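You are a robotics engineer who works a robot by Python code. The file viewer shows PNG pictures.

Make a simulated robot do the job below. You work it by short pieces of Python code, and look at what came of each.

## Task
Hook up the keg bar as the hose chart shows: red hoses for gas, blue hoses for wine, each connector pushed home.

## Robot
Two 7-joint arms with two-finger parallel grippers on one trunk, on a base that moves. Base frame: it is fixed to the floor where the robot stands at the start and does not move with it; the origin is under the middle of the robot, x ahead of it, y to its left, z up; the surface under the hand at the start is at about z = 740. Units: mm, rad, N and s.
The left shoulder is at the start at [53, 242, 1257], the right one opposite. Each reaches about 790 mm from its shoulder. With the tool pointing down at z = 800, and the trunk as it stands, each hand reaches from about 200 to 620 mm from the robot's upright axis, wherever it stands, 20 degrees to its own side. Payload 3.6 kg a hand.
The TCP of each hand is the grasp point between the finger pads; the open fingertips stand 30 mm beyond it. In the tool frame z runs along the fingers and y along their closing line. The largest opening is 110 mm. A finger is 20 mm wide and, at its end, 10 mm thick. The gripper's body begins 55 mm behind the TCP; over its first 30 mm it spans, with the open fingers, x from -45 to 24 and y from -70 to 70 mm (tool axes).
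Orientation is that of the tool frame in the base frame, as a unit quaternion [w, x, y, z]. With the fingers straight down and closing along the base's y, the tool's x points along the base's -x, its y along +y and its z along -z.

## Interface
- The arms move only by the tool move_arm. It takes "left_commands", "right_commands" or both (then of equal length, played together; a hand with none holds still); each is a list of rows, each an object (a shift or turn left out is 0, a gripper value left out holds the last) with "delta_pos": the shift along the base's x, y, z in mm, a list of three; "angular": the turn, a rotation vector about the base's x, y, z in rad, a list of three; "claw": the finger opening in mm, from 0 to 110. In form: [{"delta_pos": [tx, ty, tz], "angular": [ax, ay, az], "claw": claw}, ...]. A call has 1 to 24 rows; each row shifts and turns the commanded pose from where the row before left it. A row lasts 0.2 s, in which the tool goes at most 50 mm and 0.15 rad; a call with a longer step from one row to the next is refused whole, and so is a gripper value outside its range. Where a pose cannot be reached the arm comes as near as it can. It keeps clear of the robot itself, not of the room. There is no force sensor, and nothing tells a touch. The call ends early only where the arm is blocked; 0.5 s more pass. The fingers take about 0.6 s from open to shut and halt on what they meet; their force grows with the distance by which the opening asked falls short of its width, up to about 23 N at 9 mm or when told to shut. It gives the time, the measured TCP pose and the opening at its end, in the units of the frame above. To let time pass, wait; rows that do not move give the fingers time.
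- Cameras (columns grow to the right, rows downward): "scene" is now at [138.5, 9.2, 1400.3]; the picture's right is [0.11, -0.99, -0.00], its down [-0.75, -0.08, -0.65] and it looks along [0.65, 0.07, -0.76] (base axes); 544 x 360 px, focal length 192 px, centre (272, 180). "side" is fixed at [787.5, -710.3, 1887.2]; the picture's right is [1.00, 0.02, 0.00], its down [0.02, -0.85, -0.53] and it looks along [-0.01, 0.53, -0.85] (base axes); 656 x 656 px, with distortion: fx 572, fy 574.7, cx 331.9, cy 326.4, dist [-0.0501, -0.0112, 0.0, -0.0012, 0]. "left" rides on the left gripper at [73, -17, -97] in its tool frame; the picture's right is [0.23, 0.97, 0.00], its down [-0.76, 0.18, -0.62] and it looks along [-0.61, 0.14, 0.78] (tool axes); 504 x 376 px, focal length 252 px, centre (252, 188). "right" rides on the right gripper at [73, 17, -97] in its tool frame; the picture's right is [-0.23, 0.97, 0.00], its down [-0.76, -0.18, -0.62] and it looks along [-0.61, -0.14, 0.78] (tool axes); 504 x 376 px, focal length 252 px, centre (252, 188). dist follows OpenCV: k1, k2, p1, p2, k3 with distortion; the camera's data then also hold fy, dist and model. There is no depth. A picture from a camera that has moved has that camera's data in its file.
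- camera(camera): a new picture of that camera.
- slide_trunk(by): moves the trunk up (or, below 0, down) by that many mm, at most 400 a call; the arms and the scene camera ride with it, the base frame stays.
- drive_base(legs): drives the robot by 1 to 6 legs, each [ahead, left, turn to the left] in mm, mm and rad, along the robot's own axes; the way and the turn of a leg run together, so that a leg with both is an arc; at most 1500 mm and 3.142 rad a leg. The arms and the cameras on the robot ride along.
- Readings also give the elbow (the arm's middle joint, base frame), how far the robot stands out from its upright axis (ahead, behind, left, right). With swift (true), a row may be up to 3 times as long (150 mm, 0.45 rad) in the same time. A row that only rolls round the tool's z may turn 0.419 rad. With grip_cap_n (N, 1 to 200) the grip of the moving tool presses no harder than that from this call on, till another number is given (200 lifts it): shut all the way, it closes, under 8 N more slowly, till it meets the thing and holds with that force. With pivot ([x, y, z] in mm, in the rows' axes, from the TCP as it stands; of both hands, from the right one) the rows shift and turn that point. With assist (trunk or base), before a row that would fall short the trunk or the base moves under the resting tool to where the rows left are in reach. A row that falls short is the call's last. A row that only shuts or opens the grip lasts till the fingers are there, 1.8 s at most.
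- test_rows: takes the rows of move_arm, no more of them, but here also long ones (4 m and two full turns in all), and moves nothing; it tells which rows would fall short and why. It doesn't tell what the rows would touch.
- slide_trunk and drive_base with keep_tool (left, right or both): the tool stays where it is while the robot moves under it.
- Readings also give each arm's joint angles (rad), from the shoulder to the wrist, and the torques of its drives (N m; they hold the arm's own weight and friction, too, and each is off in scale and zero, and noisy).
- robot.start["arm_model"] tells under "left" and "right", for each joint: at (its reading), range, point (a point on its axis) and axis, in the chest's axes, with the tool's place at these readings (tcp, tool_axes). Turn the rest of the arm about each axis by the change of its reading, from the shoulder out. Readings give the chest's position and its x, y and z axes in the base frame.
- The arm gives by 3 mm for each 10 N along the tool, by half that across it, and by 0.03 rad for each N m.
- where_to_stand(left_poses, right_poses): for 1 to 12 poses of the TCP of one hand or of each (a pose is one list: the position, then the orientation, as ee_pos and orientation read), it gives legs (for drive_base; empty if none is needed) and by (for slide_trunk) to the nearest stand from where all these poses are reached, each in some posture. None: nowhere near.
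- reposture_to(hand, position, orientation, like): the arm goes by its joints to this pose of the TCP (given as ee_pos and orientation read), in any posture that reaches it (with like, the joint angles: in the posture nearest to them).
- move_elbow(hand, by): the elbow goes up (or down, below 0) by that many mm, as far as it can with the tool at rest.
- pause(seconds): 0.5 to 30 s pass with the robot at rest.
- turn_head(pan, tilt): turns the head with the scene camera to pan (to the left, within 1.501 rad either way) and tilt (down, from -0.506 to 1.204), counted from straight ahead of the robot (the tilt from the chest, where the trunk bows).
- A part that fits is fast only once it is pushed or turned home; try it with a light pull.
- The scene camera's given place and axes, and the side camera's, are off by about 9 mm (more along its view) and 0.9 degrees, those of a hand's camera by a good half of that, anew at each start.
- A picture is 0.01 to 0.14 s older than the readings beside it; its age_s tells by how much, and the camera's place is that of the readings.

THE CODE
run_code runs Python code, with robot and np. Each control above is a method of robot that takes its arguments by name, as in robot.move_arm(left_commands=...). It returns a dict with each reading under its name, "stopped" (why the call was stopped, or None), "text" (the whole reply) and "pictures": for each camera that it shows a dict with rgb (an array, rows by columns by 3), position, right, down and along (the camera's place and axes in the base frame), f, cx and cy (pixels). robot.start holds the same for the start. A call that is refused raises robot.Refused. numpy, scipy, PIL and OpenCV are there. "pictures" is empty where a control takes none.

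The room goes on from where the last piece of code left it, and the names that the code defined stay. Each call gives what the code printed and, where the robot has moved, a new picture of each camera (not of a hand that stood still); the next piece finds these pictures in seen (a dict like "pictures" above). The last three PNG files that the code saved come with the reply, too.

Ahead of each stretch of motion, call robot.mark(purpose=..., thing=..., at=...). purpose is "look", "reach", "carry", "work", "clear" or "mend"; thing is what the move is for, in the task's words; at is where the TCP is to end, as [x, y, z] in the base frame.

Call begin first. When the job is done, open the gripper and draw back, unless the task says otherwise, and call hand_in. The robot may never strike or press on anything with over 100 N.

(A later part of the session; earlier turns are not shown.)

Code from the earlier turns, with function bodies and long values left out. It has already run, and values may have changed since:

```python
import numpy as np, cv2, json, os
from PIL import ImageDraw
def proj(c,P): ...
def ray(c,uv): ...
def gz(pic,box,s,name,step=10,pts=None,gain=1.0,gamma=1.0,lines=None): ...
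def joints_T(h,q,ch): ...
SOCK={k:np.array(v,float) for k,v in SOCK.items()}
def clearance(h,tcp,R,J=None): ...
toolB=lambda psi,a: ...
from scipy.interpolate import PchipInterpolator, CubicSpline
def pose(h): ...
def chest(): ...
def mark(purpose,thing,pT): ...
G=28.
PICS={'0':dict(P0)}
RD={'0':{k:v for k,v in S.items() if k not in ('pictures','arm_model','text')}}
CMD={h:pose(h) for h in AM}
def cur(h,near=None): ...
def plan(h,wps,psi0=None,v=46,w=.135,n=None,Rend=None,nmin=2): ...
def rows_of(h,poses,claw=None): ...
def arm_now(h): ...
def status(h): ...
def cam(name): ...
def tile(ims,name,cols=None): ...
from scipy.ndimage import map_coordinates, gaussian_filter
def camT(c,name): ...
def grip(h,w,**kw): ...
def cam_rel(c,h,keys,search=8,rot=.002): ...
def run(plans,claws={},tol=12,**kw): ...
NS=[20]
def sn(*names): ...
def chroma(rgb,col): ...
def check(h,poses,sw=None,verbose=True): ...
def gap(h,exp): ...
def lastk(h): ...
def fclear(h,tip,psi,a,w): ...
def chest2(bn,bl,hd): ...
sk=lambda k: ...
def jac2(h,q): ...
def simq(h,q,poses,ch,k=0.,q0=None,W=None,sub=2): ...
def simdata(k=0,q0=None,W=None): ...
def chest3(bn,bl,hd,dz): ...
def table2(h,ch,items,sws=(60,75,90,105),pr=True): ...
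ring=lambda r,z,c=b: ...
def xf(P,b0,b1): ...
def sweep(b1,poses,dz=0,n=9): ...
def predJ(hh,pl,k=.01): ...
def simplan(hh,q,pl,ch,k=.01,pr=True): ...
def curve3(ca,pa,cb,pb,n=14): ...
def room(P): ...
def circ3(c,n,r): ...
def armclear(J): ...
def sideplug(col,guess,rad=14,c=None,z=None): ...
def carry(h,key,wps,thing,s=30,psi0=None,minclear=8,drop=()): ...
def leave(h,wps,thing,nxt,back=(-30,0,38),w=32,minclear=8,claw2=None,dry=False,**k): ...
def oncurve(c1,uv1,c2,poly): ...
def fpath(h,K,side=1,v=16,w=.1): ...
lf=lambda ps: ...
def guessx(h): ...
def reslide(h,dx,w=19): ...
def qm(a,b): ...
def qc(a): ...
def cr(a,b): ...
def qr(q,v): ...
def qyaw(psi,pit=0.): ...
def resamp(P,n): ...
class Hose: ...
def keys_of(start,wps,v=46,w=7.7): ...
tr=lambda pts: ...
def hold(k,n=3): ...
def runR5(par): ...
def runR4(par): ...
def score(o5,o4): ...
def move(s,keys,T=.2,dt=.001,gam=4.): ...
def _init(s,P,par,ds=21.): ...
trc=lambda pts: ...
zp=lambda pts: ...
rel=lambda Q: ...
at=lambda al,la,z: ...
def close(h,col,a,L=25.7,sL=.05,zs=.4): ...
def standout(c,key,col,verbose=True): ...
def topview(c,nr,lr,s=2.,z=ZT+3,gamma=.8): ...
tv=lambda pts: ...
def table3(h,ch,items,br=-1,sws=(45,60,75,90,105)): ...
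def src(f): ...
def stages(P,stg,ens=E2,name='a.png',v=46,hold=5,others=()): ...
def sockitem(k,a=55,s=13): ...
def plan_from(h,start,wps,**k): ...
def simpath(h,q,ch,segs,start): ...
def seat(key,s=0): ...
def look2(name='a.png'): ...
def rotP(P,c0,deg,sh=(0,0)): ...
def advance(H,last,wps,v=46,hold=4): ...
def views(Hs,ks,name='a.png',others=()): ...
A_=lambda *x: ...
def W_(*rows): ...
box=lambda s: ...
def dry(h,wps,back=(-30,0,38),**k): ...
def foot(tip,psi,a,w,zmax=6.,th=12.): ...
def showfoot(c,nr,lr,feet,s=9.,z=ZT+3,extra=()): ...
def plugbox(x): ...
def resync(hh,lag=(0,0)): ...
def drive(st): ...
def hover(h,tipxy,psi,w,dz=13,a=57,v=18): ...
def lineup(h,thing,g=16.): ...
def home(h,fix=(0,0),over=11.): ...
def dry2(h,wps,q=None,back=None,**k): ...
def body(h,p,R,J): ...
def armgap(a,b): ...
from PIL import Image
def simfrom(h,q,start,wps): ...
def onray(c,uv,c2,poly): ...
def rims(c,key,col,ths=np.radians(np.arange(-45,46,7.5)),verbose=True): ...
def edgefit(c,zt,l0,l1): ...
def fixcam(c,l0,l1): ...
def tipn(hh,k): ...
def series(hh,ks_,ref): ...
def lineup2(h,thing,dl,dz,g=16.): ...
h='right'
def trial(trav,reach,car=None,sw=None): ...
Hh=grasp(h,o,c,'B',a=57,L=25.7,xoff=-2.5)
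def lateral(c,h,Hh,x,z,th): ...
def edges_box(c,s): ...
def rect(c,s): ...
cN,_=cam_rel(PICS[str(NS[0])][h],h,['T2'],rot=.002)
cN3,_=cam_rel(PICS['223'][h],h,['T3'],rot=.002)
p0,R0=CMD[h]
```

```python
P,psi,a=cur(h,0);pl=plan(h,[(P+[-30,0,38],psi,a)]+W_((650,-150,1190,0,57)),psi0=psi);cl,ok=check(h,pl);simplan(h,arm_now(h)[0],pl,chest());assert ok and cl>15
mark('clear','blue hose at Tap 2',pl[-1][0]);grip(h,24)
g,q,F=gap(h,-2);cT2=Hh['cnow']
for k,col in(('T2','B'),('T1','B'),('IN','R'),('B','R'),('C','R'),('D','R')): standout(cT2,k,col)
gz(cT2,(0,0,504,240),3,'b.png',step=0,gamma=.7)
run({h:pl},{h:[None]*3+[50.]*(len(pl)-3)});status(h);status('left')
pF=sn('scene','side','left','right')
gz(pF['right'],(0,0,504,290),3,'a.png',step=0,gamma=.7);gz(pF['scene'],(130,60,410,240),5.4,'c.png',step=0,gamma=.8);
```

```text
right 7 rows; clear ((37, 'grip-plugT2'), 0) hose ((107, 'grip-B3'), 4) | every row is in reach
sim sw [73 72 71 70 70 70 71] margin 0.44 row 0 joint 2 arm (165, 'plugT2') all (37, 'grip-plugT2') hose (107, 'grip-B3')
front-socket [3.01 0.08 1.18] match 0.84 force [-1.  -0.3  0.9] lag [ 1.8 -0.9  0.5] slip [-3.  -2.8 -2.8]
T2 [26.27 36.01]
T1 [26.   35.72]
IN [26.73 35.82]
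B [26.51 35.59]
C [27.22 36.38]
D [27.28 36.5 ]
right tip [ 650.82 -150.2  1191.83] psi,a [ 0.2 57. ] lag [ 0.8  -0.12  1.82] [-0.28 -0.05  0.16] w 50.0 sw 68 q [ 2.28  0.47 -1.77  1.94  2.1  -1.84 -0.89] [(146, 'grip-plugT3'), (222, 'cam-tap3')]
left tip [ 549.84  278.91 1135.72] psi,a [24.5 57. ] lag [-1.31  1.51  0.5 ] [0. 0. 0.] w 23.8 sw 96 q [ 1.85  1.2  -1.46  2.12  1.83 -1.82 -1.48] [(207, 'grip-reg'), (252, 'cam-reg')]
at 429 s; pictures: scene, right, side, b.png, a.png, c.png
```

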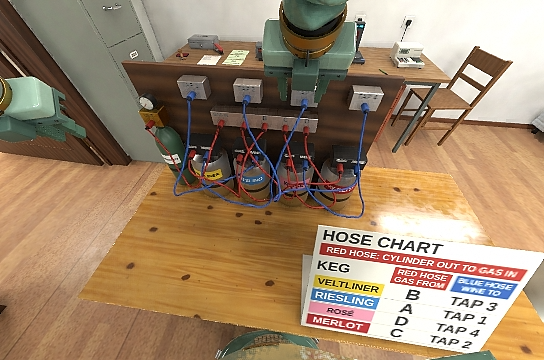

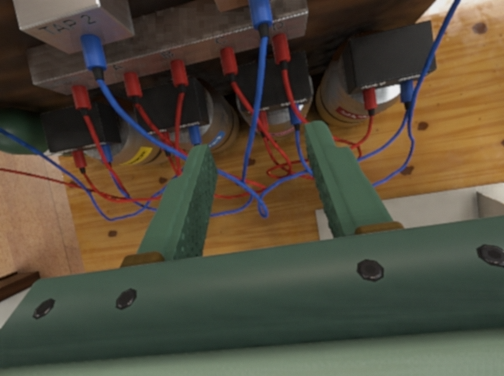

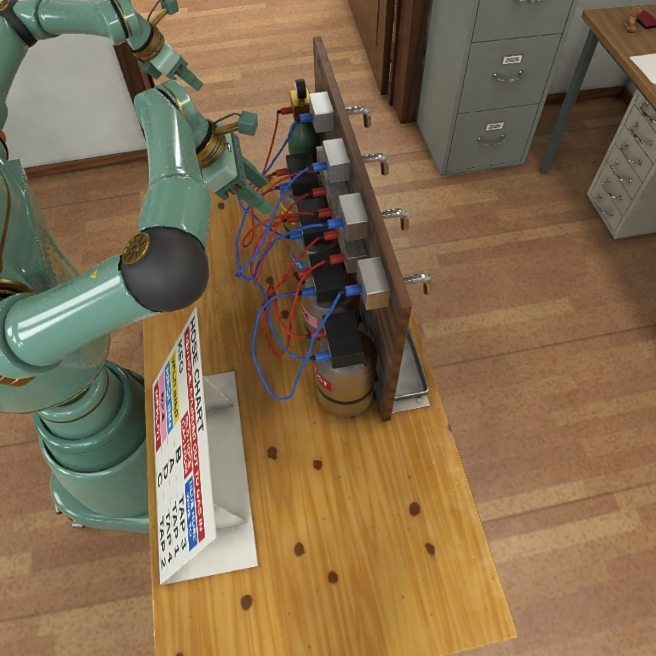

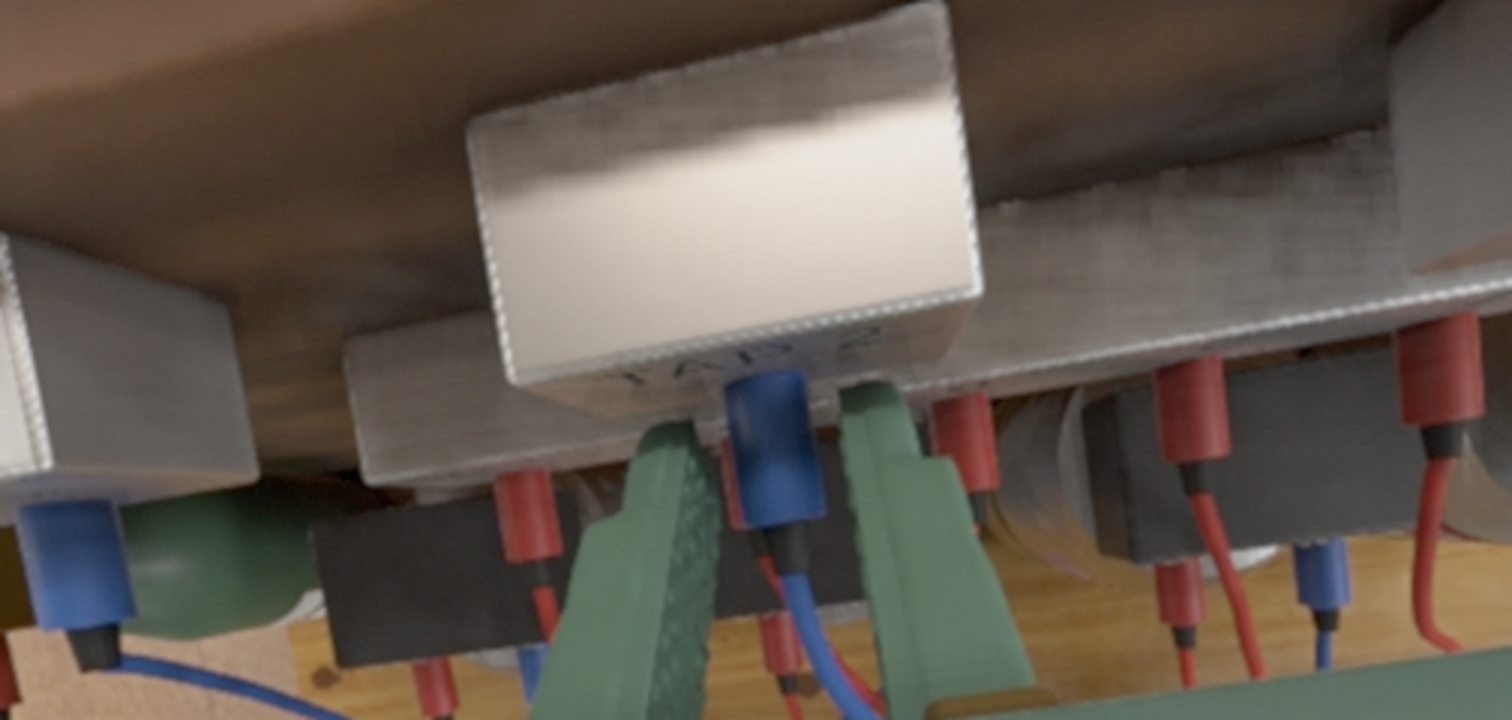

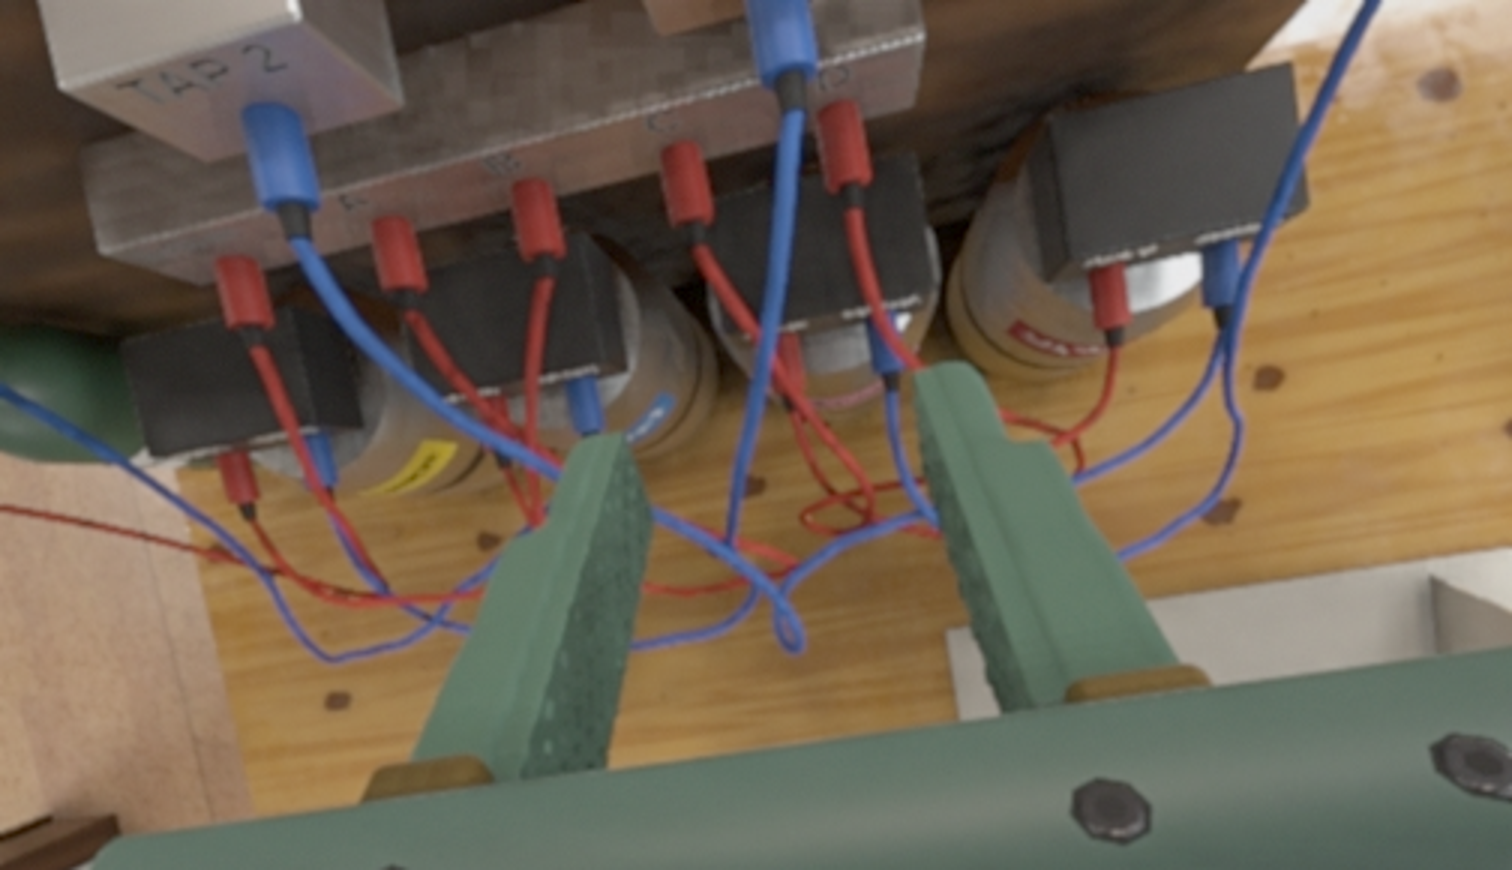

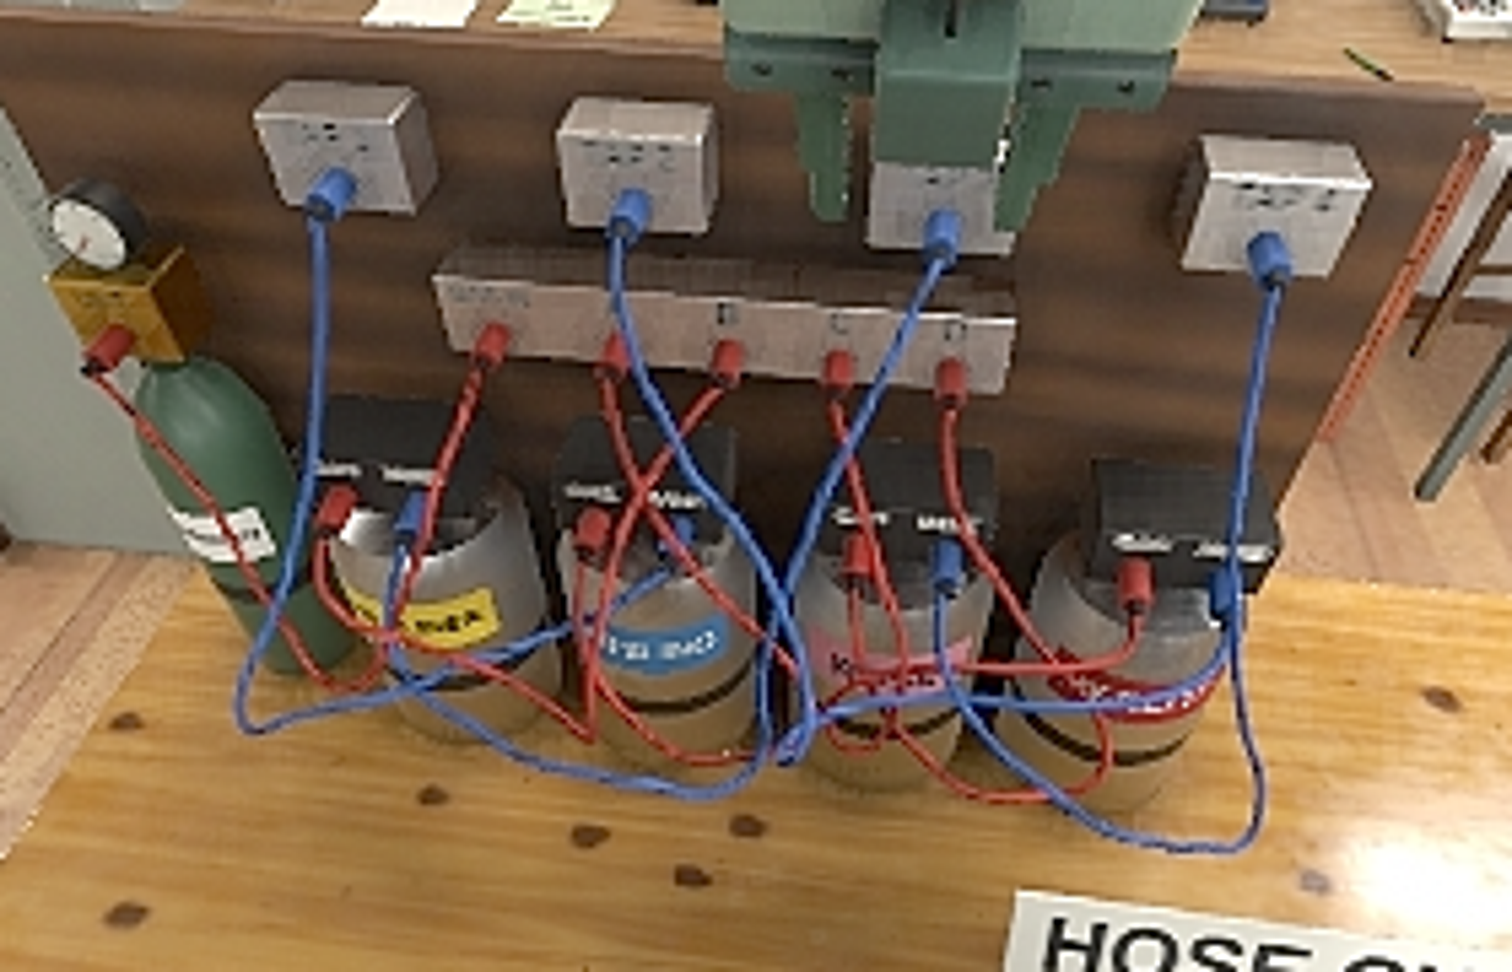

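```python
def avg(name,n=6):
    ps=[cam(name) for _ in range(n)];c=dict(ps[0]);c['rgb']=np.mean([q['rgb'].astype(float) for q in ps],0);return c
cR=camT(pF['right'],'right');cR['rgb']=avg('right')['rgb']
cR2,sd=fixcam(cR,-195,90);print(cR['position'].round(1),cR2['position'].round(1),sd)
for k in ('IN','A','B','C','D'): s=standout(cR2,k,'R',verbose=False);o_=rims(cR2,k,'R',verbose=False);print(k,np.round(s,2),'rims %.2f %.2f mid %.2f'%(o_[0][0],o_[1][0],(o_[0][0]+o_[1][0])/2))
print('--- from Tap 2');cT,sd=fixcam(cT2,-195,-90)
for k in ('IN','B','C','D'): s=standout(cT2,k,'R',verbose=False);o_=rims(cT2,k,'R',verbose=False);print(k,np.round(s,2),'rims %.2f %.2f mid %.2f'%(o_[0][0],o_[1][0],(o_[0][0]+o_[1][0])/2))
print('--- keg pairs in stored pictures')
for k,hh,pr in (('119','right',('G4','W4')),('118','right',('G4','W4')),('141','left',('G3','W3')),('140','left',('G3','W3')),('165','left',('G2','W2')),('164','left',('G2','W2')),('166','left',('G2','W2')),('167','left',('G2','W2')),('168','left',('G2','W2')),('169','left',('G2','W2')),('193','left',('G1','W1')),('195','left',('G1','W1'))):
    c_=camT(PICS[k][hh],hh);a_=standout(c_,pr[0],'R',False);b_=standout(c_,pr[1],'B',False);print(k,RD[k]['time'],pr,np.round(a_,2),np.round(b_,2),'diff',(np.array(a_)-b_).round(2))
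```

```text
[ 642.8 -162.6 1329.9] [ 643.  -162.6 1329.9] 0.08229329362102938
IN [26.5 35.7] rims 26.41 0.12 mid 13.26
A [27.   35.78] rims 26.56 0.22 mid 13.39
B [26.8  35.81] rims 26.54 0.10 mid 13.32
C [28.04 37.3 ] rims 26.99 0.48 mid 13.73
D [28.09 36.71] rims 27.11 0.50 mid 13.81
--- from Tap 2
IN [26.73 35.82] rims 26.53 0.35 mid 13.44
B [26.51 35.59] rims 26.38 0.32 mid 13.35
C [27.22 36.38] rims 26.87 1.13 mid 14.00
D [27.28 36.5 ] rims 26.90 2.08 mid 14.49
--- keg pairs in stored pictures
119 234.7 ('G4', 'W4') [26.33 36.01] [27.14 36.28] diff [-0.81 -0.27]
118 234.0 ('G4', 'W4') [26.8  36.38] [27.49 36.57] diff [-0.69 -0.19]
141 277.8 ('G3', 'W3') [26.94 32.68] [26.79 36.18] diff [ 0.15 -3.5 ]
140 277.2 ('G3', 'W3') [26.91 34.11] [26.83 36.19] diff [ 0.08 -2.07]
165 316.0 ('G2', 'W2') [28.2  37.49] [27.66 36.71] diff [0.55 0.78]
164 315.2 ('G2', 'W2') [27.4  36.39] [26.19 35.32] diff [1.21 1.07]
166 318.6 ('G2', 'W2') [27.49 36.57] [26.7  35.99] diff [0.79 0.58]
167 320.3 ('G2', 'W2') [27.1  36.48] [26.42 35.67] diff [0.68 0.81]
168 321.2 ('G2', 'W2') [26.9  36.61] [27.43 36.56] diff [-0.53  0.04]
169 321.9 ('G2', 'W2') [27.23 36.42] [27.12 36.39] diff [0.11 0.03]
193 356.5 ('G1', 'W1') [27.47 36.31] [26.98 36.12] diff [0.49 0.19]
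195 357.6 ('G1', 'W1') [26.15 35.3 ] [25.75 35.  ] diff [0.4 0.3]
at 429 s; pictures: none, as the robot has not moved
```

```python
import warnings;warnings.simplefilter('ignore')
# (picture group, hand, plugs that were seated and free)
grp=[(['82','84','85','86'],'right',['G3']),(['115','117','118','119'],'right',['G3','G4']),(['135','136','138','139','140','141'],'left',['G2','G3','G4','W4']),
     (['160','162','163','164','165'],'left',['G2','G3','W3']),(['166','167','168','169'],'left',['W2','G3']),(['179','181','182','183'],'right',['G2','W2']),(['188','190','191','192','193'],'left',['W1','G2']),(['195'],'left',['G1','W1','G2'])]
ims=[]
for ks_,hh,keys in grp:
    for k in ks_:
        c_=camT(PICS[k][hh],hh);s=''
        for kk in keys:
            uv=proj(c_,[SOCK[kk]-[13,0,0]])[0]
            if not(12<uv[0]<492 and 10<uv[1]<230): continue
            col='R' if kk[0]=='G' else 'B';o_=rims(c_,kk,col,verbose=False);st_=standout(c_,kk,col,False)
            s+=' | %s(%+4.0f) r%.2f±%.1f f%5.2f e%.2f'%(kk,SOCK[kk][1]-c_['position'][1],o_[0][0],o_[0][1],o_[1][0],st_[1])
        print(k,s)
    ims.append(gz(PICS[ks_[-1]][hh],(0,60,504,240),1.5,None,step=0,gamma=.65))
tile(ims,'a.png',cols=2)
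```

```text
82  | G3(+163) r26.74±0.1 f  nan e36.00
84  | G3(+163) r25.66±0.4 f-0.17 e34.91
85  | G3(+163) r25.84±0.7 f-0.12 e35.12
86  | G3(+164) r26.38±0.4 f 0.13 e35.90
115  | G4( +62) r26.48±0.1 f 0.03 e36.08
117  | G4( +61) r26.28±0.1 f 0.24 e35.81
118  | G4( +62) r26.75±0.2 f 0.76 e36.38
119  | G4( +61) r26.42±0.3 f 0.31 e36.01
135  | G3( +20) r26.10±0.3 f-0.29 e35.00 | G4(-130) r25.89±0.5 f-0.34 e34.81 | W4(-178) r26.42±0.2 f-0.16 e35.22
136  | G3( +34) r26.66±0.9 f 0.12 e32.58 | G4(-116) r26.42±0.2 f-0.10 e35.89 | W4(-164) r26.94±0.3 f  nan e36.15
138  | G3( +35) r26.18±1.0 f-0.37 e32.55 | G4(-115) r26.20±0.3 f-0.05 e35.69 | W4(-163) r26.76±0.3 f 0.44 e35.99
139  | G3( +35) r25.89±0.7 f-0.39 e32.48 | G4(-115) r25.99±0.7 f-0.30 e35.20 | W4(-163) r26.42±0.2 f 0.24 e35.59
140  | G3( +35) r26.73±0.7 f 0.42 e34.11 | G4(-115) r26.66±0.7 f 0.53 e36.30 | W4(-163) r27.21±0.3 f 0.68 e36.57
141  | G3( +35) r26.69±0.6 f 0.15 e32.68 | G4(-115) r26.60±0.9 f 0.27 e36.12 | W4(-163) r27.01±0.2 f 0.56 e36.38
160  | G2( +40) r27.31±0.2 f 0.34 e36.99 | G3(-110) r27.50±0.3 f 0.47 e36.50 | W3(-157) r27.33±0.6 f 0.27 e36.30
162  | G2( +35) r27.03±0.6 f 0.08 e36.83 | G3(-115) r26.86±0.2 f 0.38 e36.22 | W3(-163) r26.55±0.6 f  nan e36.13
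163  | G2( +36) r26.58±0.4 f 0.33 e36.32 | G3(-114) r26.35±0.6 f 0.01 e35.61 | W3(-162) r26.28±0.2 f 0.12 e37.57
164  | G2( +36) r26.60±0.4 f 0.17 e36.39 | G3(-114) r26.28±0.4 f 0.22 e35.62 | W3(-162) r26.17±0.4 f 0.14 e37.40
165  | G2( +35) r27.15±0.7 f 0.71 e37.49 | G3(-115) r27.16±0.4 f 1.29 e37.03 | W3(-163) r26.96±0.8 f 1.02 e37.20
166  | W2( -60) r26.67±0.4 f-0.03 e35.99 | G3(-162) r26.69±0.2 f 0.47 e36.09
167  | W2( -62) r26.49±0.2 f-0.13 e35.67 | G3(-164) r26.50±0.8 f 0.25 e35.79
168  | W2( -61) r27.00±0.3 f 0.63 e36.56 | G3(-163) r27.11±0.8 f 0.84 e36.70
169  | W2( -61) r26.96±0.2 f 0.35 e36.39 | G3(-163) r26.92±0.3 f 0.79 e36.51
179  | G2( -90) r25.57±0.2 f-0.29 e34.90
181  | G2( -89) r26.02±0.3 f 0.06 e35.64
182  | G2( -89) r25.25±0.6 f-0.24 e34.48
183  | G2( -89) r25.21±0.5 f-0.11 e34.38
188  | W1( -60) r26.83±0.2 f 0.04 e36.17 | G2(-162) r26.46±0.2 f  nan e35.57
190  | W1( -60) r27.01±0.1 f 0.31 e36.37 | G2(-162) r26.57±0.1 f  nan e35.82
191  | W1( -61) r26.51±0.1 f-0.03 e35.80 | G2(-163) r26.12±0.3 f 0.09 e35.39
192  | W1( -61) r26.25±0.2 f-0.30 e35.72 | G2(-163) r26.03±0.3 f-0.10 e35.48
193  | W1( -61) r26.99±0.2 f 0.24 e36.12 | G2(-163) r26.51±0.3 f 0.24 e35.97
195  | G1( -11) r26.15±0.4 f-0.25 e35.30 | W1( -59) r25.93±0.1 f-0.40 e35.00 | G2(-161) r25.50±0.4 f 0.13 e34.71
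at 429 s; pictures: a.png
```

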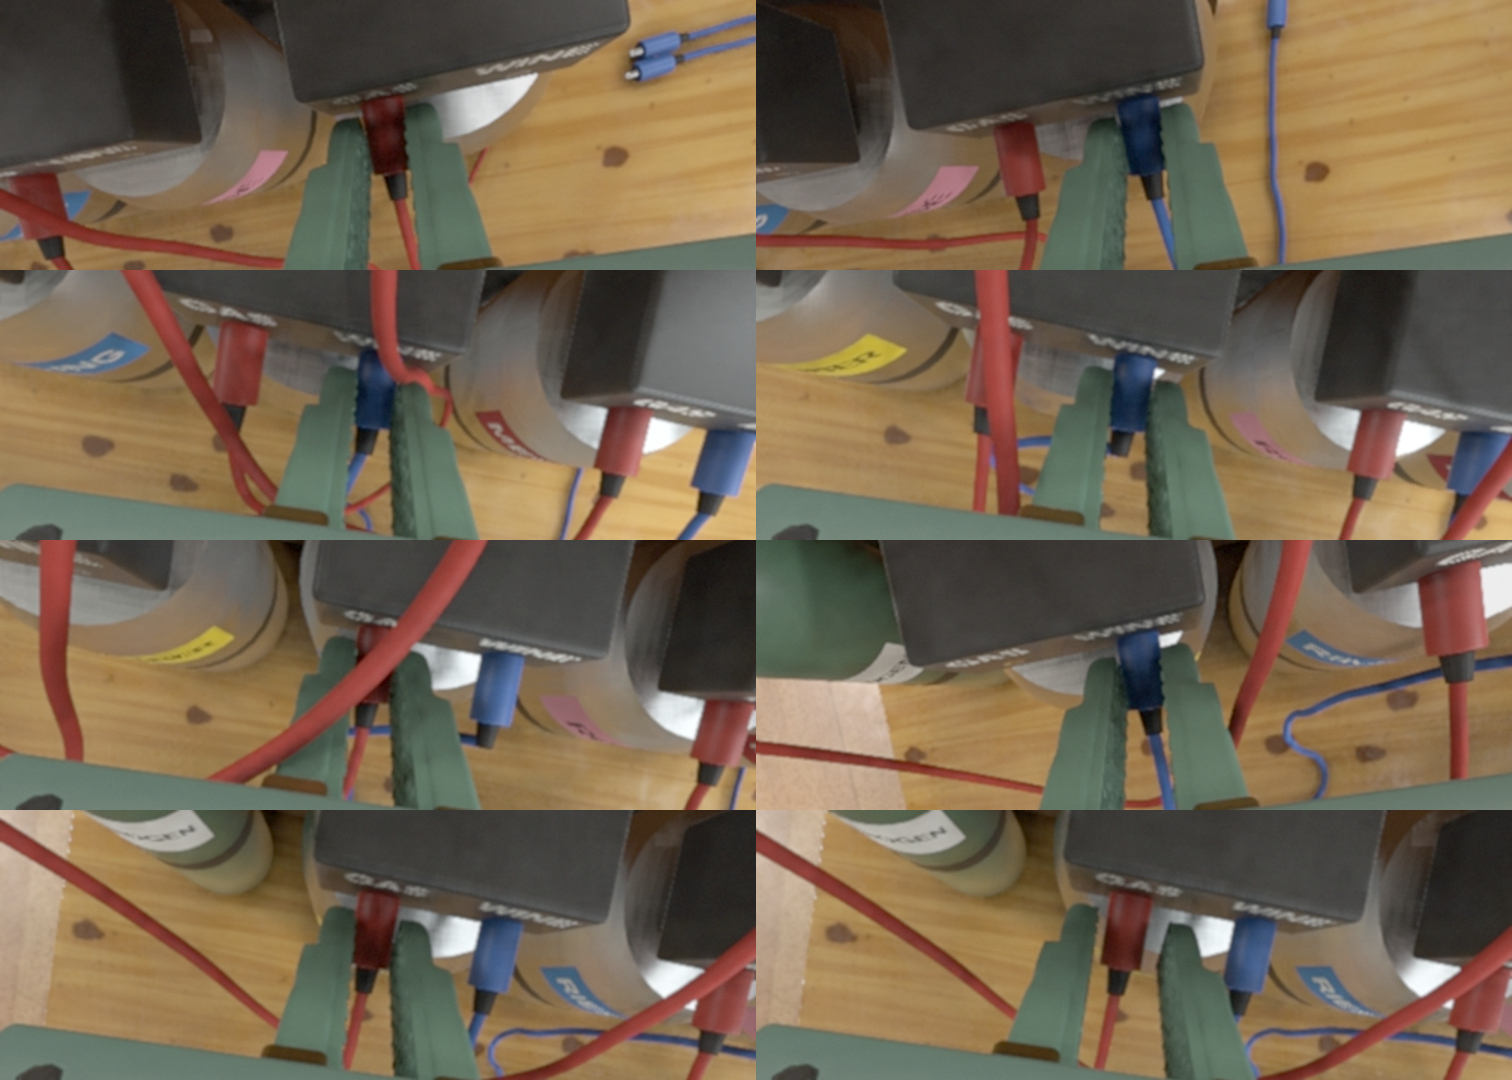

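```python
def label_n(c,key,zl=972.):
    s=SOCK[key];a=c['rgb'].astype(float);g=(a.min(2)/255)**2.2;w=11 if key[0]=='G' else 14
    ns=np.arange(-5,5.01,.1);ls=np.arange(-w,w+.1,.5);N,L=np.meshgrid(ns,ls);uv=proj(c,np.c_[s[0]+N.ravel(),s[1]+L.ravel(),np.full(N.size,zl)])
    if uv[:,0].min()<1 or uv[:,0].max()>503: return np.nan
    v=map_coordinates(g,[uv[:,1]-.5,uv[:,0]-.5],order=1).reshape(N.shape).mean(0)
    hw=(s[0]-c['position'][0])/(c['position'][2]-zl)*4+1.0;x=ns[gaussian_filter(v*(np.abs(ns)<2.5),6).argmax()]
    for _ in range(4):
        m=np.abs(ns-x)<hw;b=np.interp(ns,[x-hw,x+hw],[np.interp(x-hw,ns,v),np.interp(x+hw,ns,v)]);t=np.clip(v-b,0,None)*m;x=(t*ns).sum()/t.sum()
    return x
grp2=[(['82','84','85','86'],'right',['G3']),(['115','117','118','119'],'right',['G4']),(['118','119'],'right',['W4*']),(['85','86'],'right',['G4*']),(['68','69'],'right',['G3*']),(['135','136','138','139','140','141'],'left',['G3','G4','W4']),(['140','141'],'left',['W3*']),
     (['160','162','163','164','165'],'left',['G2','G3','W3']),(['164','165'],'left',['W2*']),(['166','167','168','169'],'left',['W2','G3']),(['167','168','169'],'left',['G2*']),(['179','181','182','183'],'right',['G2']),(['182','183'],'right',['W1*']),(['188','190','191','192','193','195'],'left',['W1','G2']),(['192','193','195'],'left',['G1*'])]
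for ks_,hh,keys in grp2:
    for kk in keys:
        key=kk.rstrip('*');col='R' if key[0]=='G' else 'B';R_=[];E_=[]
        for k in ks_:
            c_=camT(PICS[k][hh],hh);ln=label_n(c_,key);R_.append(rims(c_,key,col,verbose=False)[0][0]+ln);E_.append(standout(c_,key,col,False)[1]+ln)
        print('%-4s %-5s pics %s off %+4.0f rim'%(kk,hh,ks_[0],SOCK[key][1]-c_['position'][1]),np.round(R_,2),'relief',np.round(E_,2))
```

```text
G3   right pics 82 off +164 rim [nan nan nan nan] relief [nan nan nan nan]
G4   right pics 115 off  +61 rim [28.33 27.46 26.94 27.48] relief [37.92 36.99 36.57 37.07]
W4*  right pics 118 off  +13 rim [27.51 28.01] relief [36.92 37.48]
G4*  right pics 85 off  +14 rim [27.1  27.81] relief [36.61 37.05]
G3*  right pics 68 off  +13 rim [27.66 28.41] relief [36.75 37.47]
G3   left  pics 135 off  +35 rim [29.07 28.41 27.64 27.83 27.28 27.51] relief [37.97 34.33 34.   34.41 34.66 33.5 ]
G4   left  pics 135 off -115 rim [28.4  27.92 27.5  27.79 27.03 27.3 ] relief [37.32 37.39 36.99 37.   36.67 36.82]
W4   left  pics 135 off -163 rim [nan nan nan nan nan nan] relief [nan nan nan nan nan nan]
W3*  left  pics 140 off  -13 rim [27.54 27.75] relief [36.66 37.01]
G2   left  pics 160 off  +35 rim [28.92 28.42 28.07 27.55 26.93] relief [38.6  38.23 37.81 37.34 37.27]
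G3   left  pics 160 off -115 rim [28.92 28.17 27.93 27.28 26.87] relief [37.92 37.54 37.19 36.62 36.74]
W3   left  pics 160 off -163 rim [29. nan nan nan nan] relief [37.97   nan   nan   nan   nan]
W2*  left  pics 164 off  -13 rim [27.55 27.54] relief [36.43 36.66]
W2   left  pics 166 off  -61 rim [27.87 27.6  26.89 27.23] relief [37.2  36.78 36.46 36.67]
G3   left  pics 166 off -163 rim [nan nan nan nan] relief [nan nan nan nan]
G2*  left  pics 167 off  -13 rim [27.75 26.46 27.17] relief [37.6  36.62 36.8 ]
G2   right pics 179 off  -89 rim [nan nan nan nan] relief [nan nan nan nan]
W1*  right pics 182 off  +13 rim [22.64 28.01] relief [31.62 36.89]
W1   left  pics 188 off  -59 rim [29.33 28.88 28.06 28.06 27.86 28.2 ] relief [38.67 38.24 37.35 37.53 36.99 37.27]
G2   left  pics 188 off -161 rim [nan nan nan nan nan nan] relief [nan nan nan nan nan nan]
G1*  left  pics 192 off  -11 rim [28.34 28.54 28.43] relief [37.4  37.17 37.58]
at 429 s; pictures: none, as the robot has not moved
```

```python
for zl in (976.,978.):
    print(zl,[round(label_n(camT(PICS[k]['left'],'left'),'W1',zl)+rims(camT(PICS[k]['left'],'left'),'W1','B',verbose=False)[0][0],2) for k in ('188','190','191','192','193','195')])
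zl=977.5
for ks_,hh,keys in grp2:
    for kk in keys:
        key=kk.rstrip('*');col='R' if key[0]=='G' else 'B';R_=[];E_=[]
        for k in ks_:
            c_=camT(PICS[k][hh],hh);ln=label_n(c_,key,zl);R_.append(rims(c_,key,col,verbose=False)[0][0]+ln);E_.append(standout(c_,key,col,False)[1]+ln)
        if not np.isnan(R_).all(): print('%-4s %-5s pics %s off %+4.0f rim'%(kk,hh,ks_[0],SOCK[key][1]-c_['position'][1]),np.round(R_,2),'relief',np.round(E_,2))
def plan_view(c,key,z=966.):
    s=SOCK[key];L,N=np.meshgrid(np.arange(22,-22,-.12),np.arange(10,-42,-.12));uv=proj(c,np.c_[s[0]+N.ravel(),s[1]+L.ravel(),np.full(N.size,s[2]+7.5)])
    im=np.stack([map_coordinates(c['rgb'][...,i].astype(float),[uv[:,1]-.5,uv[:,0]-.5],order=3) for i in range(3)],-1).reshape(*L.shape,3)
    im=Image.fromarray((255*(im.clip(0,255)/255)**.6).astype(np.uint8));ImageDraw.Draw(im).text((4,4),key,fill='yellow');return im
tile([plan_view(camT(PICS[k][hh],hh),key) for k,hh,key in (('195','left','G1'),('183','right','W1'),('169','left','G2'),('165','left','W2'),('69','right','G3'),('141','left','W3'),('86','right','G4'),('119','right','W4'))],'a.png',cols=4)
```

```text
976.0 [np.float64(27.9), np.float64(27.4), np.float64(27.01), np.float64(27.2), np.float64(26.9), np.float64(27.26)]
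978.0 [np.float64(27.0), np.float64(26.63), np.float64(26.5), np.float64(26.78), np.float64(26.43), np.float64(26.81)]
G4   right pics 115 off  +61 rim [26.68 26.14 25.97 26.34] relief [36.28 35.68 35.6  35.93]
W4*  right pics 118 off  +13 rim [26.46 26.84] relief [35.87 36.3 ]
G4*  right pics 85 off  +14 rim [26.21 26.8 ] relief [35.72 36.04]
G3*  right pics 68 off  +13 rim [26.4 27. ] relief [35.49 36.06]
G3   left  pics 135 off  +35 rim [27.22 26.57 26.47 26.48 26.17 26.31] relief [36.13 32.49 32.84 33.07 33.55 32.3 ]
G4   left  pics 135 off -115 rim [26.67 26.24 26.34 26.5  26.   26.18] relief [35.59 35.7  35.82 35.72 35.63 35.7 ]
W3*  left  pics 140 off  -13 rim [26.43 26.53] relief [35.55 35.79]
G2   left  pics 160 off  +35 rim [26.78 26.56 26.8  26.5  25.78] relief [36.47 36.36 36.54 36.29 36.12]
G3   left  pics 160 off -115 rim [26.96 26.34 26.63 26.22 25.76] relief [35.96 35.71 35.89 35.56 35.63]
W2*  left  pics 164 off  -13 rim [26.46 26.35] relief [35.34 35.47]
W2   left  pics 166 off  -61 rim [26.44 26.44 25.92 26.14] relief [35.77 35.62 35.48 35.57]
G2*  left  pics 167 off  -13 rim [26.58 25.45 26.03] relief [36.43 35.6  35.67]
W1*  right pics 182 off  +13 rim [26.73 26.89] relief [35.71 35.78]
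W1   left  pics 188 off  -59 rim [27.22 26.83 26.62 26.88 26.55 26.92] relief [36.57 36.18 35.92 36.36 35.68 35.99]
G1*  left  pics 192 off  -11 rim [27.16 27.22 27.12] relief [36.22 35.84 36.27]
at 429 s; pictures: a.png
```

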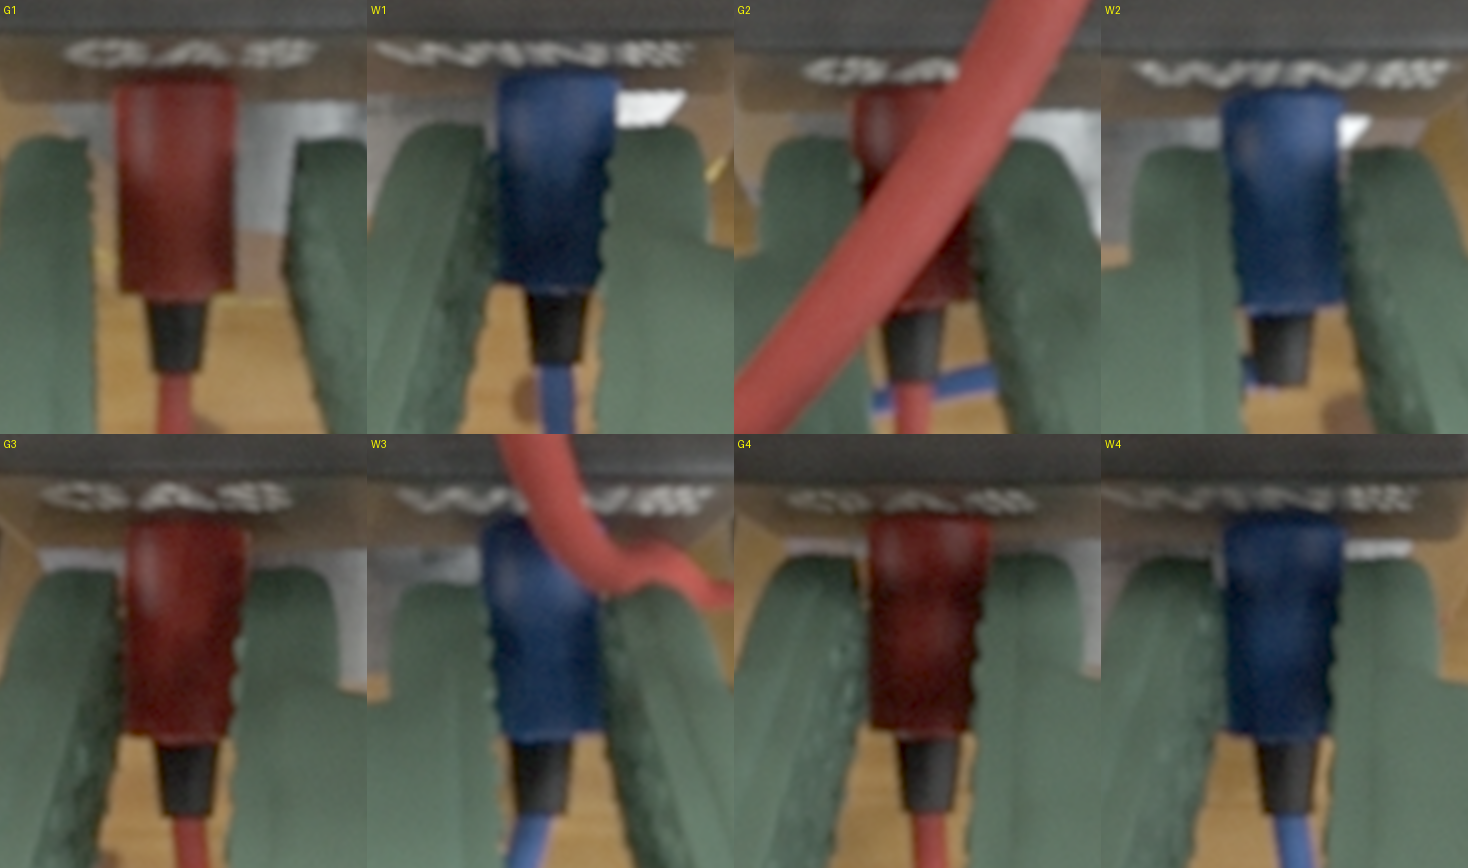

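```python
pF=sn('scene','side','left','right');cs=camT(pF['scene'],'scene');cd=camT(pF['side'],'side');cl_=camT(pF['left'],'left')
gz(cl_,(250,0,504,290),3.6,'a.png',step=20,gamma=.65);gz(cs,(140,80,270,220),7,'b.png',step=10,gamma=.8)
gz(cd,(220,100,340,300),5,'c.png',step=10,gamma=.7);
```

```text
at 429 s; pictures: a.png, b.png, c.png
```

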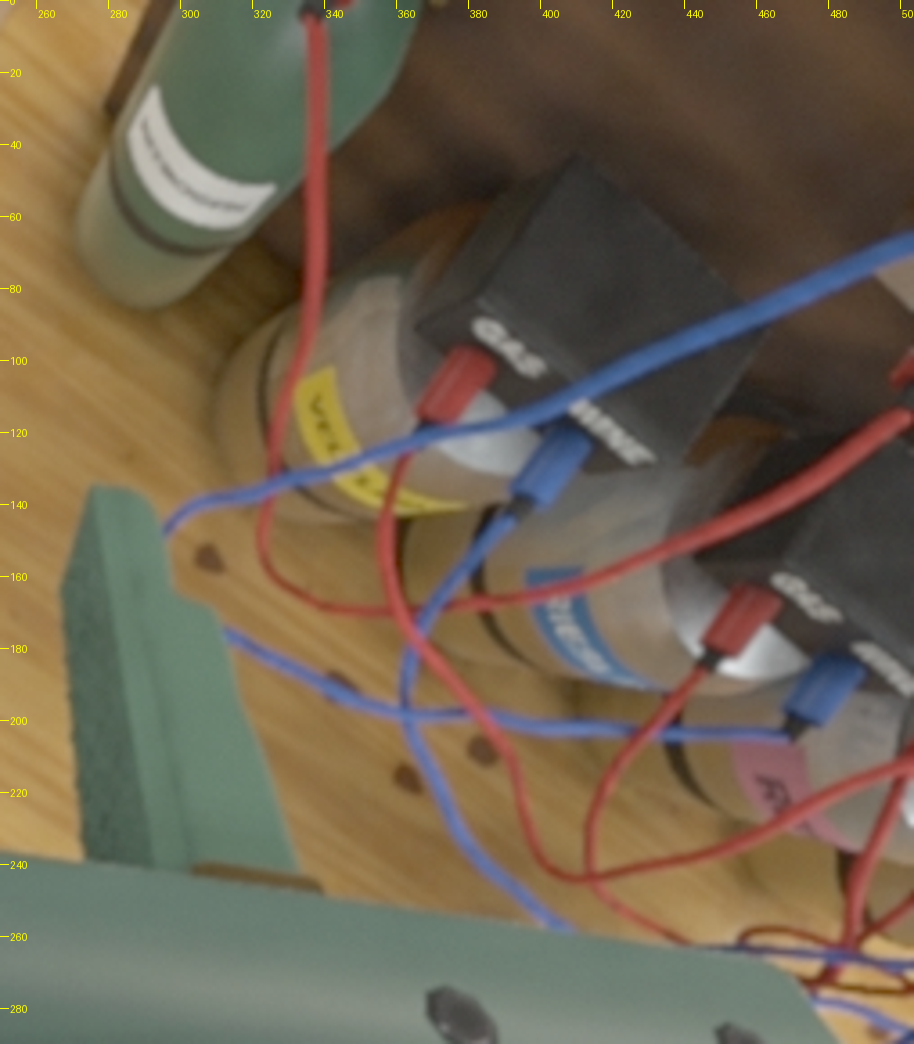

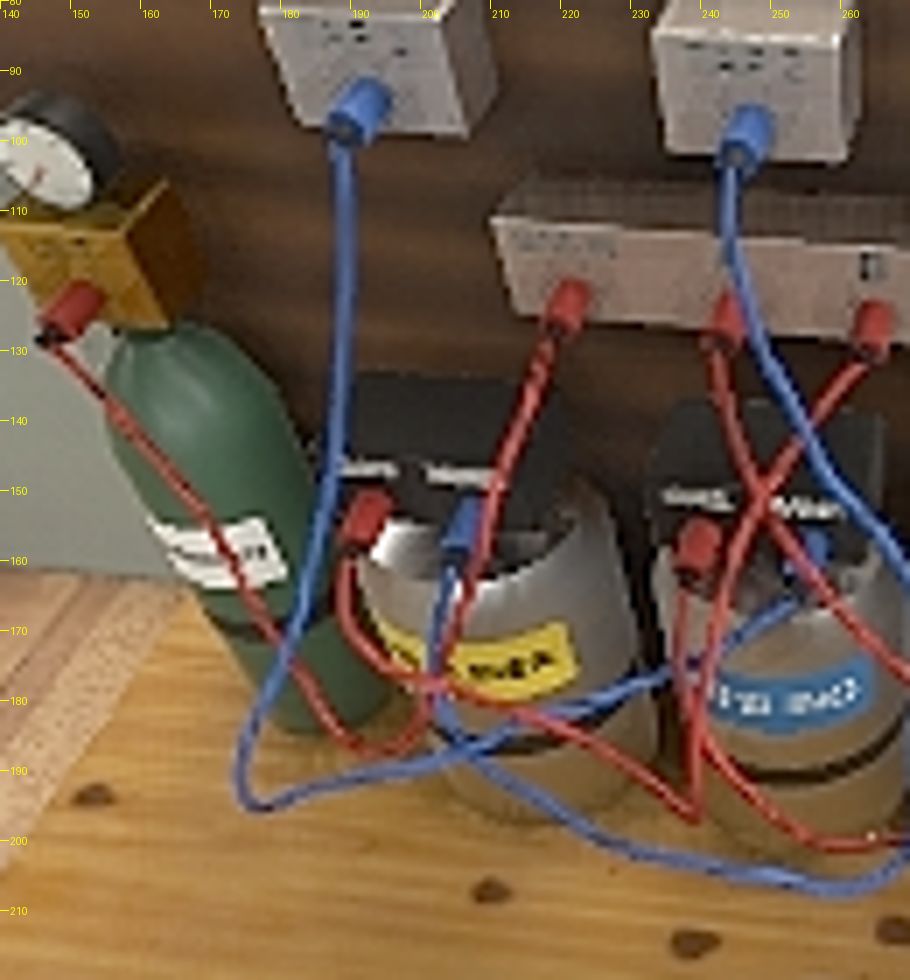

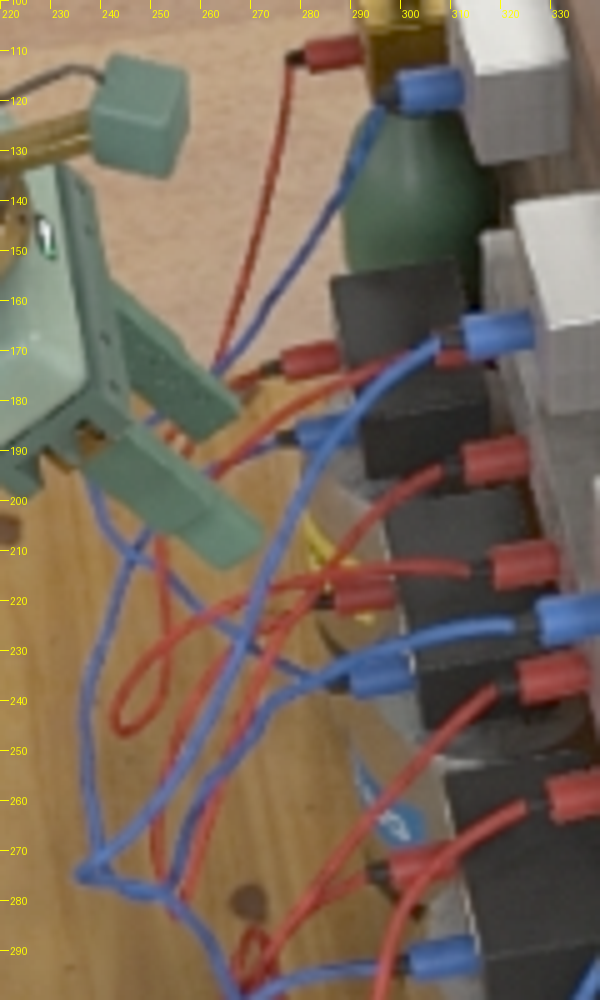

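```python
B1n=curve3(cl_,[(503,68),(470,82),(440,96),(410,108),(385,118),(360,124),(335,132),(308,138),(297,146)],cs,[(189,116),(189,128),(188,140),(186.5,152),(184,163),(181,172),(177,182),(174,190),(175,195)],n=12)
print(B1n.round())
for uv in [(503,68),(470,82),(440,96),(410,108),(385,118),(360,124),(335,132)]:
    r=ray(cl_,uv);P=cl_['position']+np.arange(150,500,1.)[:,None]*r;U=proj(cs,P);D=PchipInterpolator(np.arange(9),np.array([(189,100),(189,116),(189,128),(188,140),(186.5,152),(184,163),(181,172),(177,182),(174,190)],float))(np.linspace(0,8,300));d=np.linalg.norm(U[:,None]-D[None],axis=2).min(1);print(P[d.argmin()].round(),d.min().round(1))
print(proj(cl_,[SOCK['G1']-[13,0,0],SOCK['W1']-[13,0,0]]),proj(cs,[SOCK['G1']-[13,0,0],SOCK['T1']-[35,0,0]]))
h='left'
w=W_((610,200,1085,8,57),(662,160,1015,0,56),(694,160,973,0,56))
pl,qs=dry2(h,w);print([clearance(h,p_,R_)[0] for p_,R_ in pl])
pr,Rr=pose('right');Jr=arm_now('right')[1]
print([armgap(('right',pr,Rr,Jr),(h,p_,R_,joints_T(h,q_,chest()))) for (p_,R_),q_ in zip(pl,qs)])
```

```text
[[ 730.  139. 1081.]
 [ 725.  141. 1071.]
 [ 719.  143. 1058.]
 [ 711.  145. 1042.]
 [ 703.  149. 1025.]
 [ 693.  153. 1007.]
 [ 681.  161.  981.]
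 [ 670.  171.  957.]
 [ 657.  180.  936.]
 [ 644.  193.  912.]
 [ 626.  203.  895.]
 [ 617.  203.  870.]]
[ 730.  139. 1084.] 0.2
[ 722.  142. 1063.] 0.2
[ 711.  145. 1041.] 0.1
[ 698.  151. 1016.] 0.1
[686. 157. 992.] 0.1
[674. 168. 964.] 0.1
[657. 180. 936.] 0.1
[[376.16 107.73]
 [402.59 129.56]] [[192.39 154.13]
 [187.93  99.75]]
sim sw [95 95 94 94 95 95 96 96] margin 0.40 row 0 joint 4 arm (119, 'plugT1') all (35, 'cam-plugT1') hose (-9, 'grip-B1')
left 8 rows; clear ((35, 'cam-plugT1'), 7) hose ((-9, 'grip-B1'), 6) | every row is in reach
[(302, 174), (281, 151), (252, 113), (220, 77), (190, 44), (158, 8), (132, -9), (119, -8)]
[(199, 'grip-reg'), (176, 'grip-plugT1'), (148, 'grip-plugT1'), (125, 'grip-plugT1'), (111, 'grip-plugT1'), (76, 'cam-plugT1'), (48, 'cam-plugT1'), (35, 'cam-plugT1')]
[268, 254, 238, 219, 206, 204, 210, 213]
at 429 s; pictures: scene, side
```

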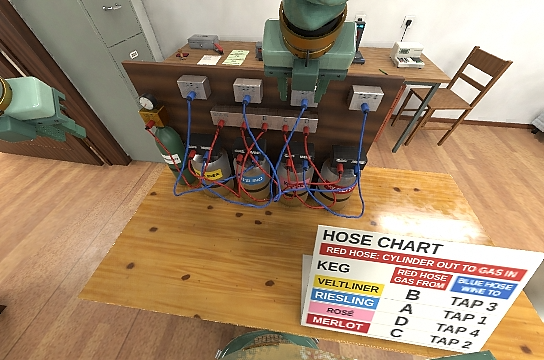

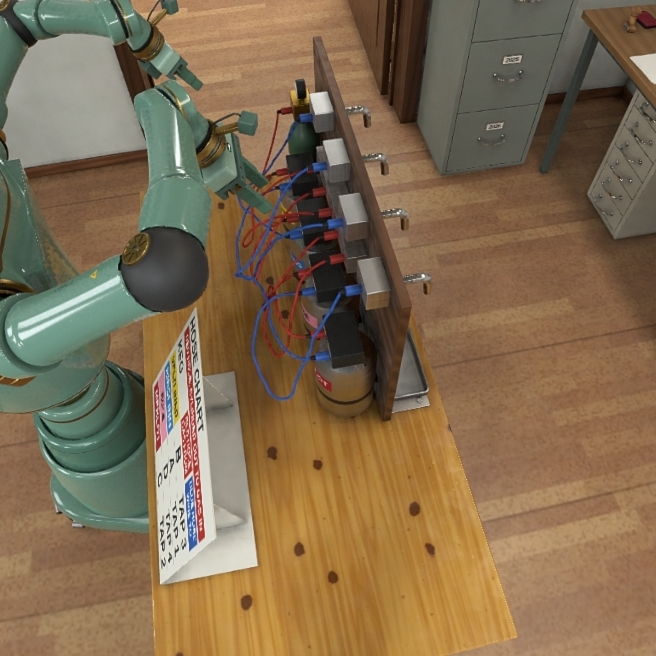

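```python
txt=robot.test_rows(left_commands=rows_of(h,pl))['text'];assert txt.startswith('every row'),txt
mark('mend','red hose at Veltliner GAS: test pull and second push',A_(704.5,160,958.4)-G*toolB(0,56)[:,2])
run({h:pl},{h:32.});status(h)
p=sn(h);c_=camT(p[h],h);kpre=str(NS[0])
def locate(c_,key,col):
    ln=label_n(c_,key,977.5);s=SOCK[key];M=chroma(c_['rgb'],col);ys=np.arange(-14,14.01,.1)
    pr=np.mean([map_coordinates(M,(proj(c_,s+[ln-x,0,0]+np.outer(ys,[0,1,0]))[:,::-1]-.5).T,order=1) for x in (3,4,5,6,7,8)],0);t=pr>(pr.max()+np.percentile(pr,10))/2
    print(key,'face n %+.2f  l %+.2f (w %.1f) rim %.2f relief %.2f'%(ln,ys[t].mean(),t.sum()*.1,rims(c_,key,col,verbose=False)[0][0]+ln,standout(c_,key,col,False)[1]+ln));return ln,ys[t].mean()
dG=locate(c_,'G1','R');locate(c_,'W1','B')
gz(c_,(170,60,400,230),5,'a.png',step=0,gamma=.65);
```

```text
left tip [694.75 161.16 973.72] psi,a [-0.4 56.2] lag [0.85 1.35 0.79] [-0.19  0.25 -0.4 ] w 31.8 sw 94 q [ 1.46  0.73 -1.5   1.69  1.33 -1.27 -1.97] [(35, 'cam-plugT1'), (36, 'grip-plugG1')]
G1 face n +0.96  l +0.10 (w 15.7) rim 27.32 relief 38.53
W1 face n +0.96  l -0.50 (w 16.3) rim 27.23 relief 33.21
at 431 s; pictures: scene, left, side, a.png
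```

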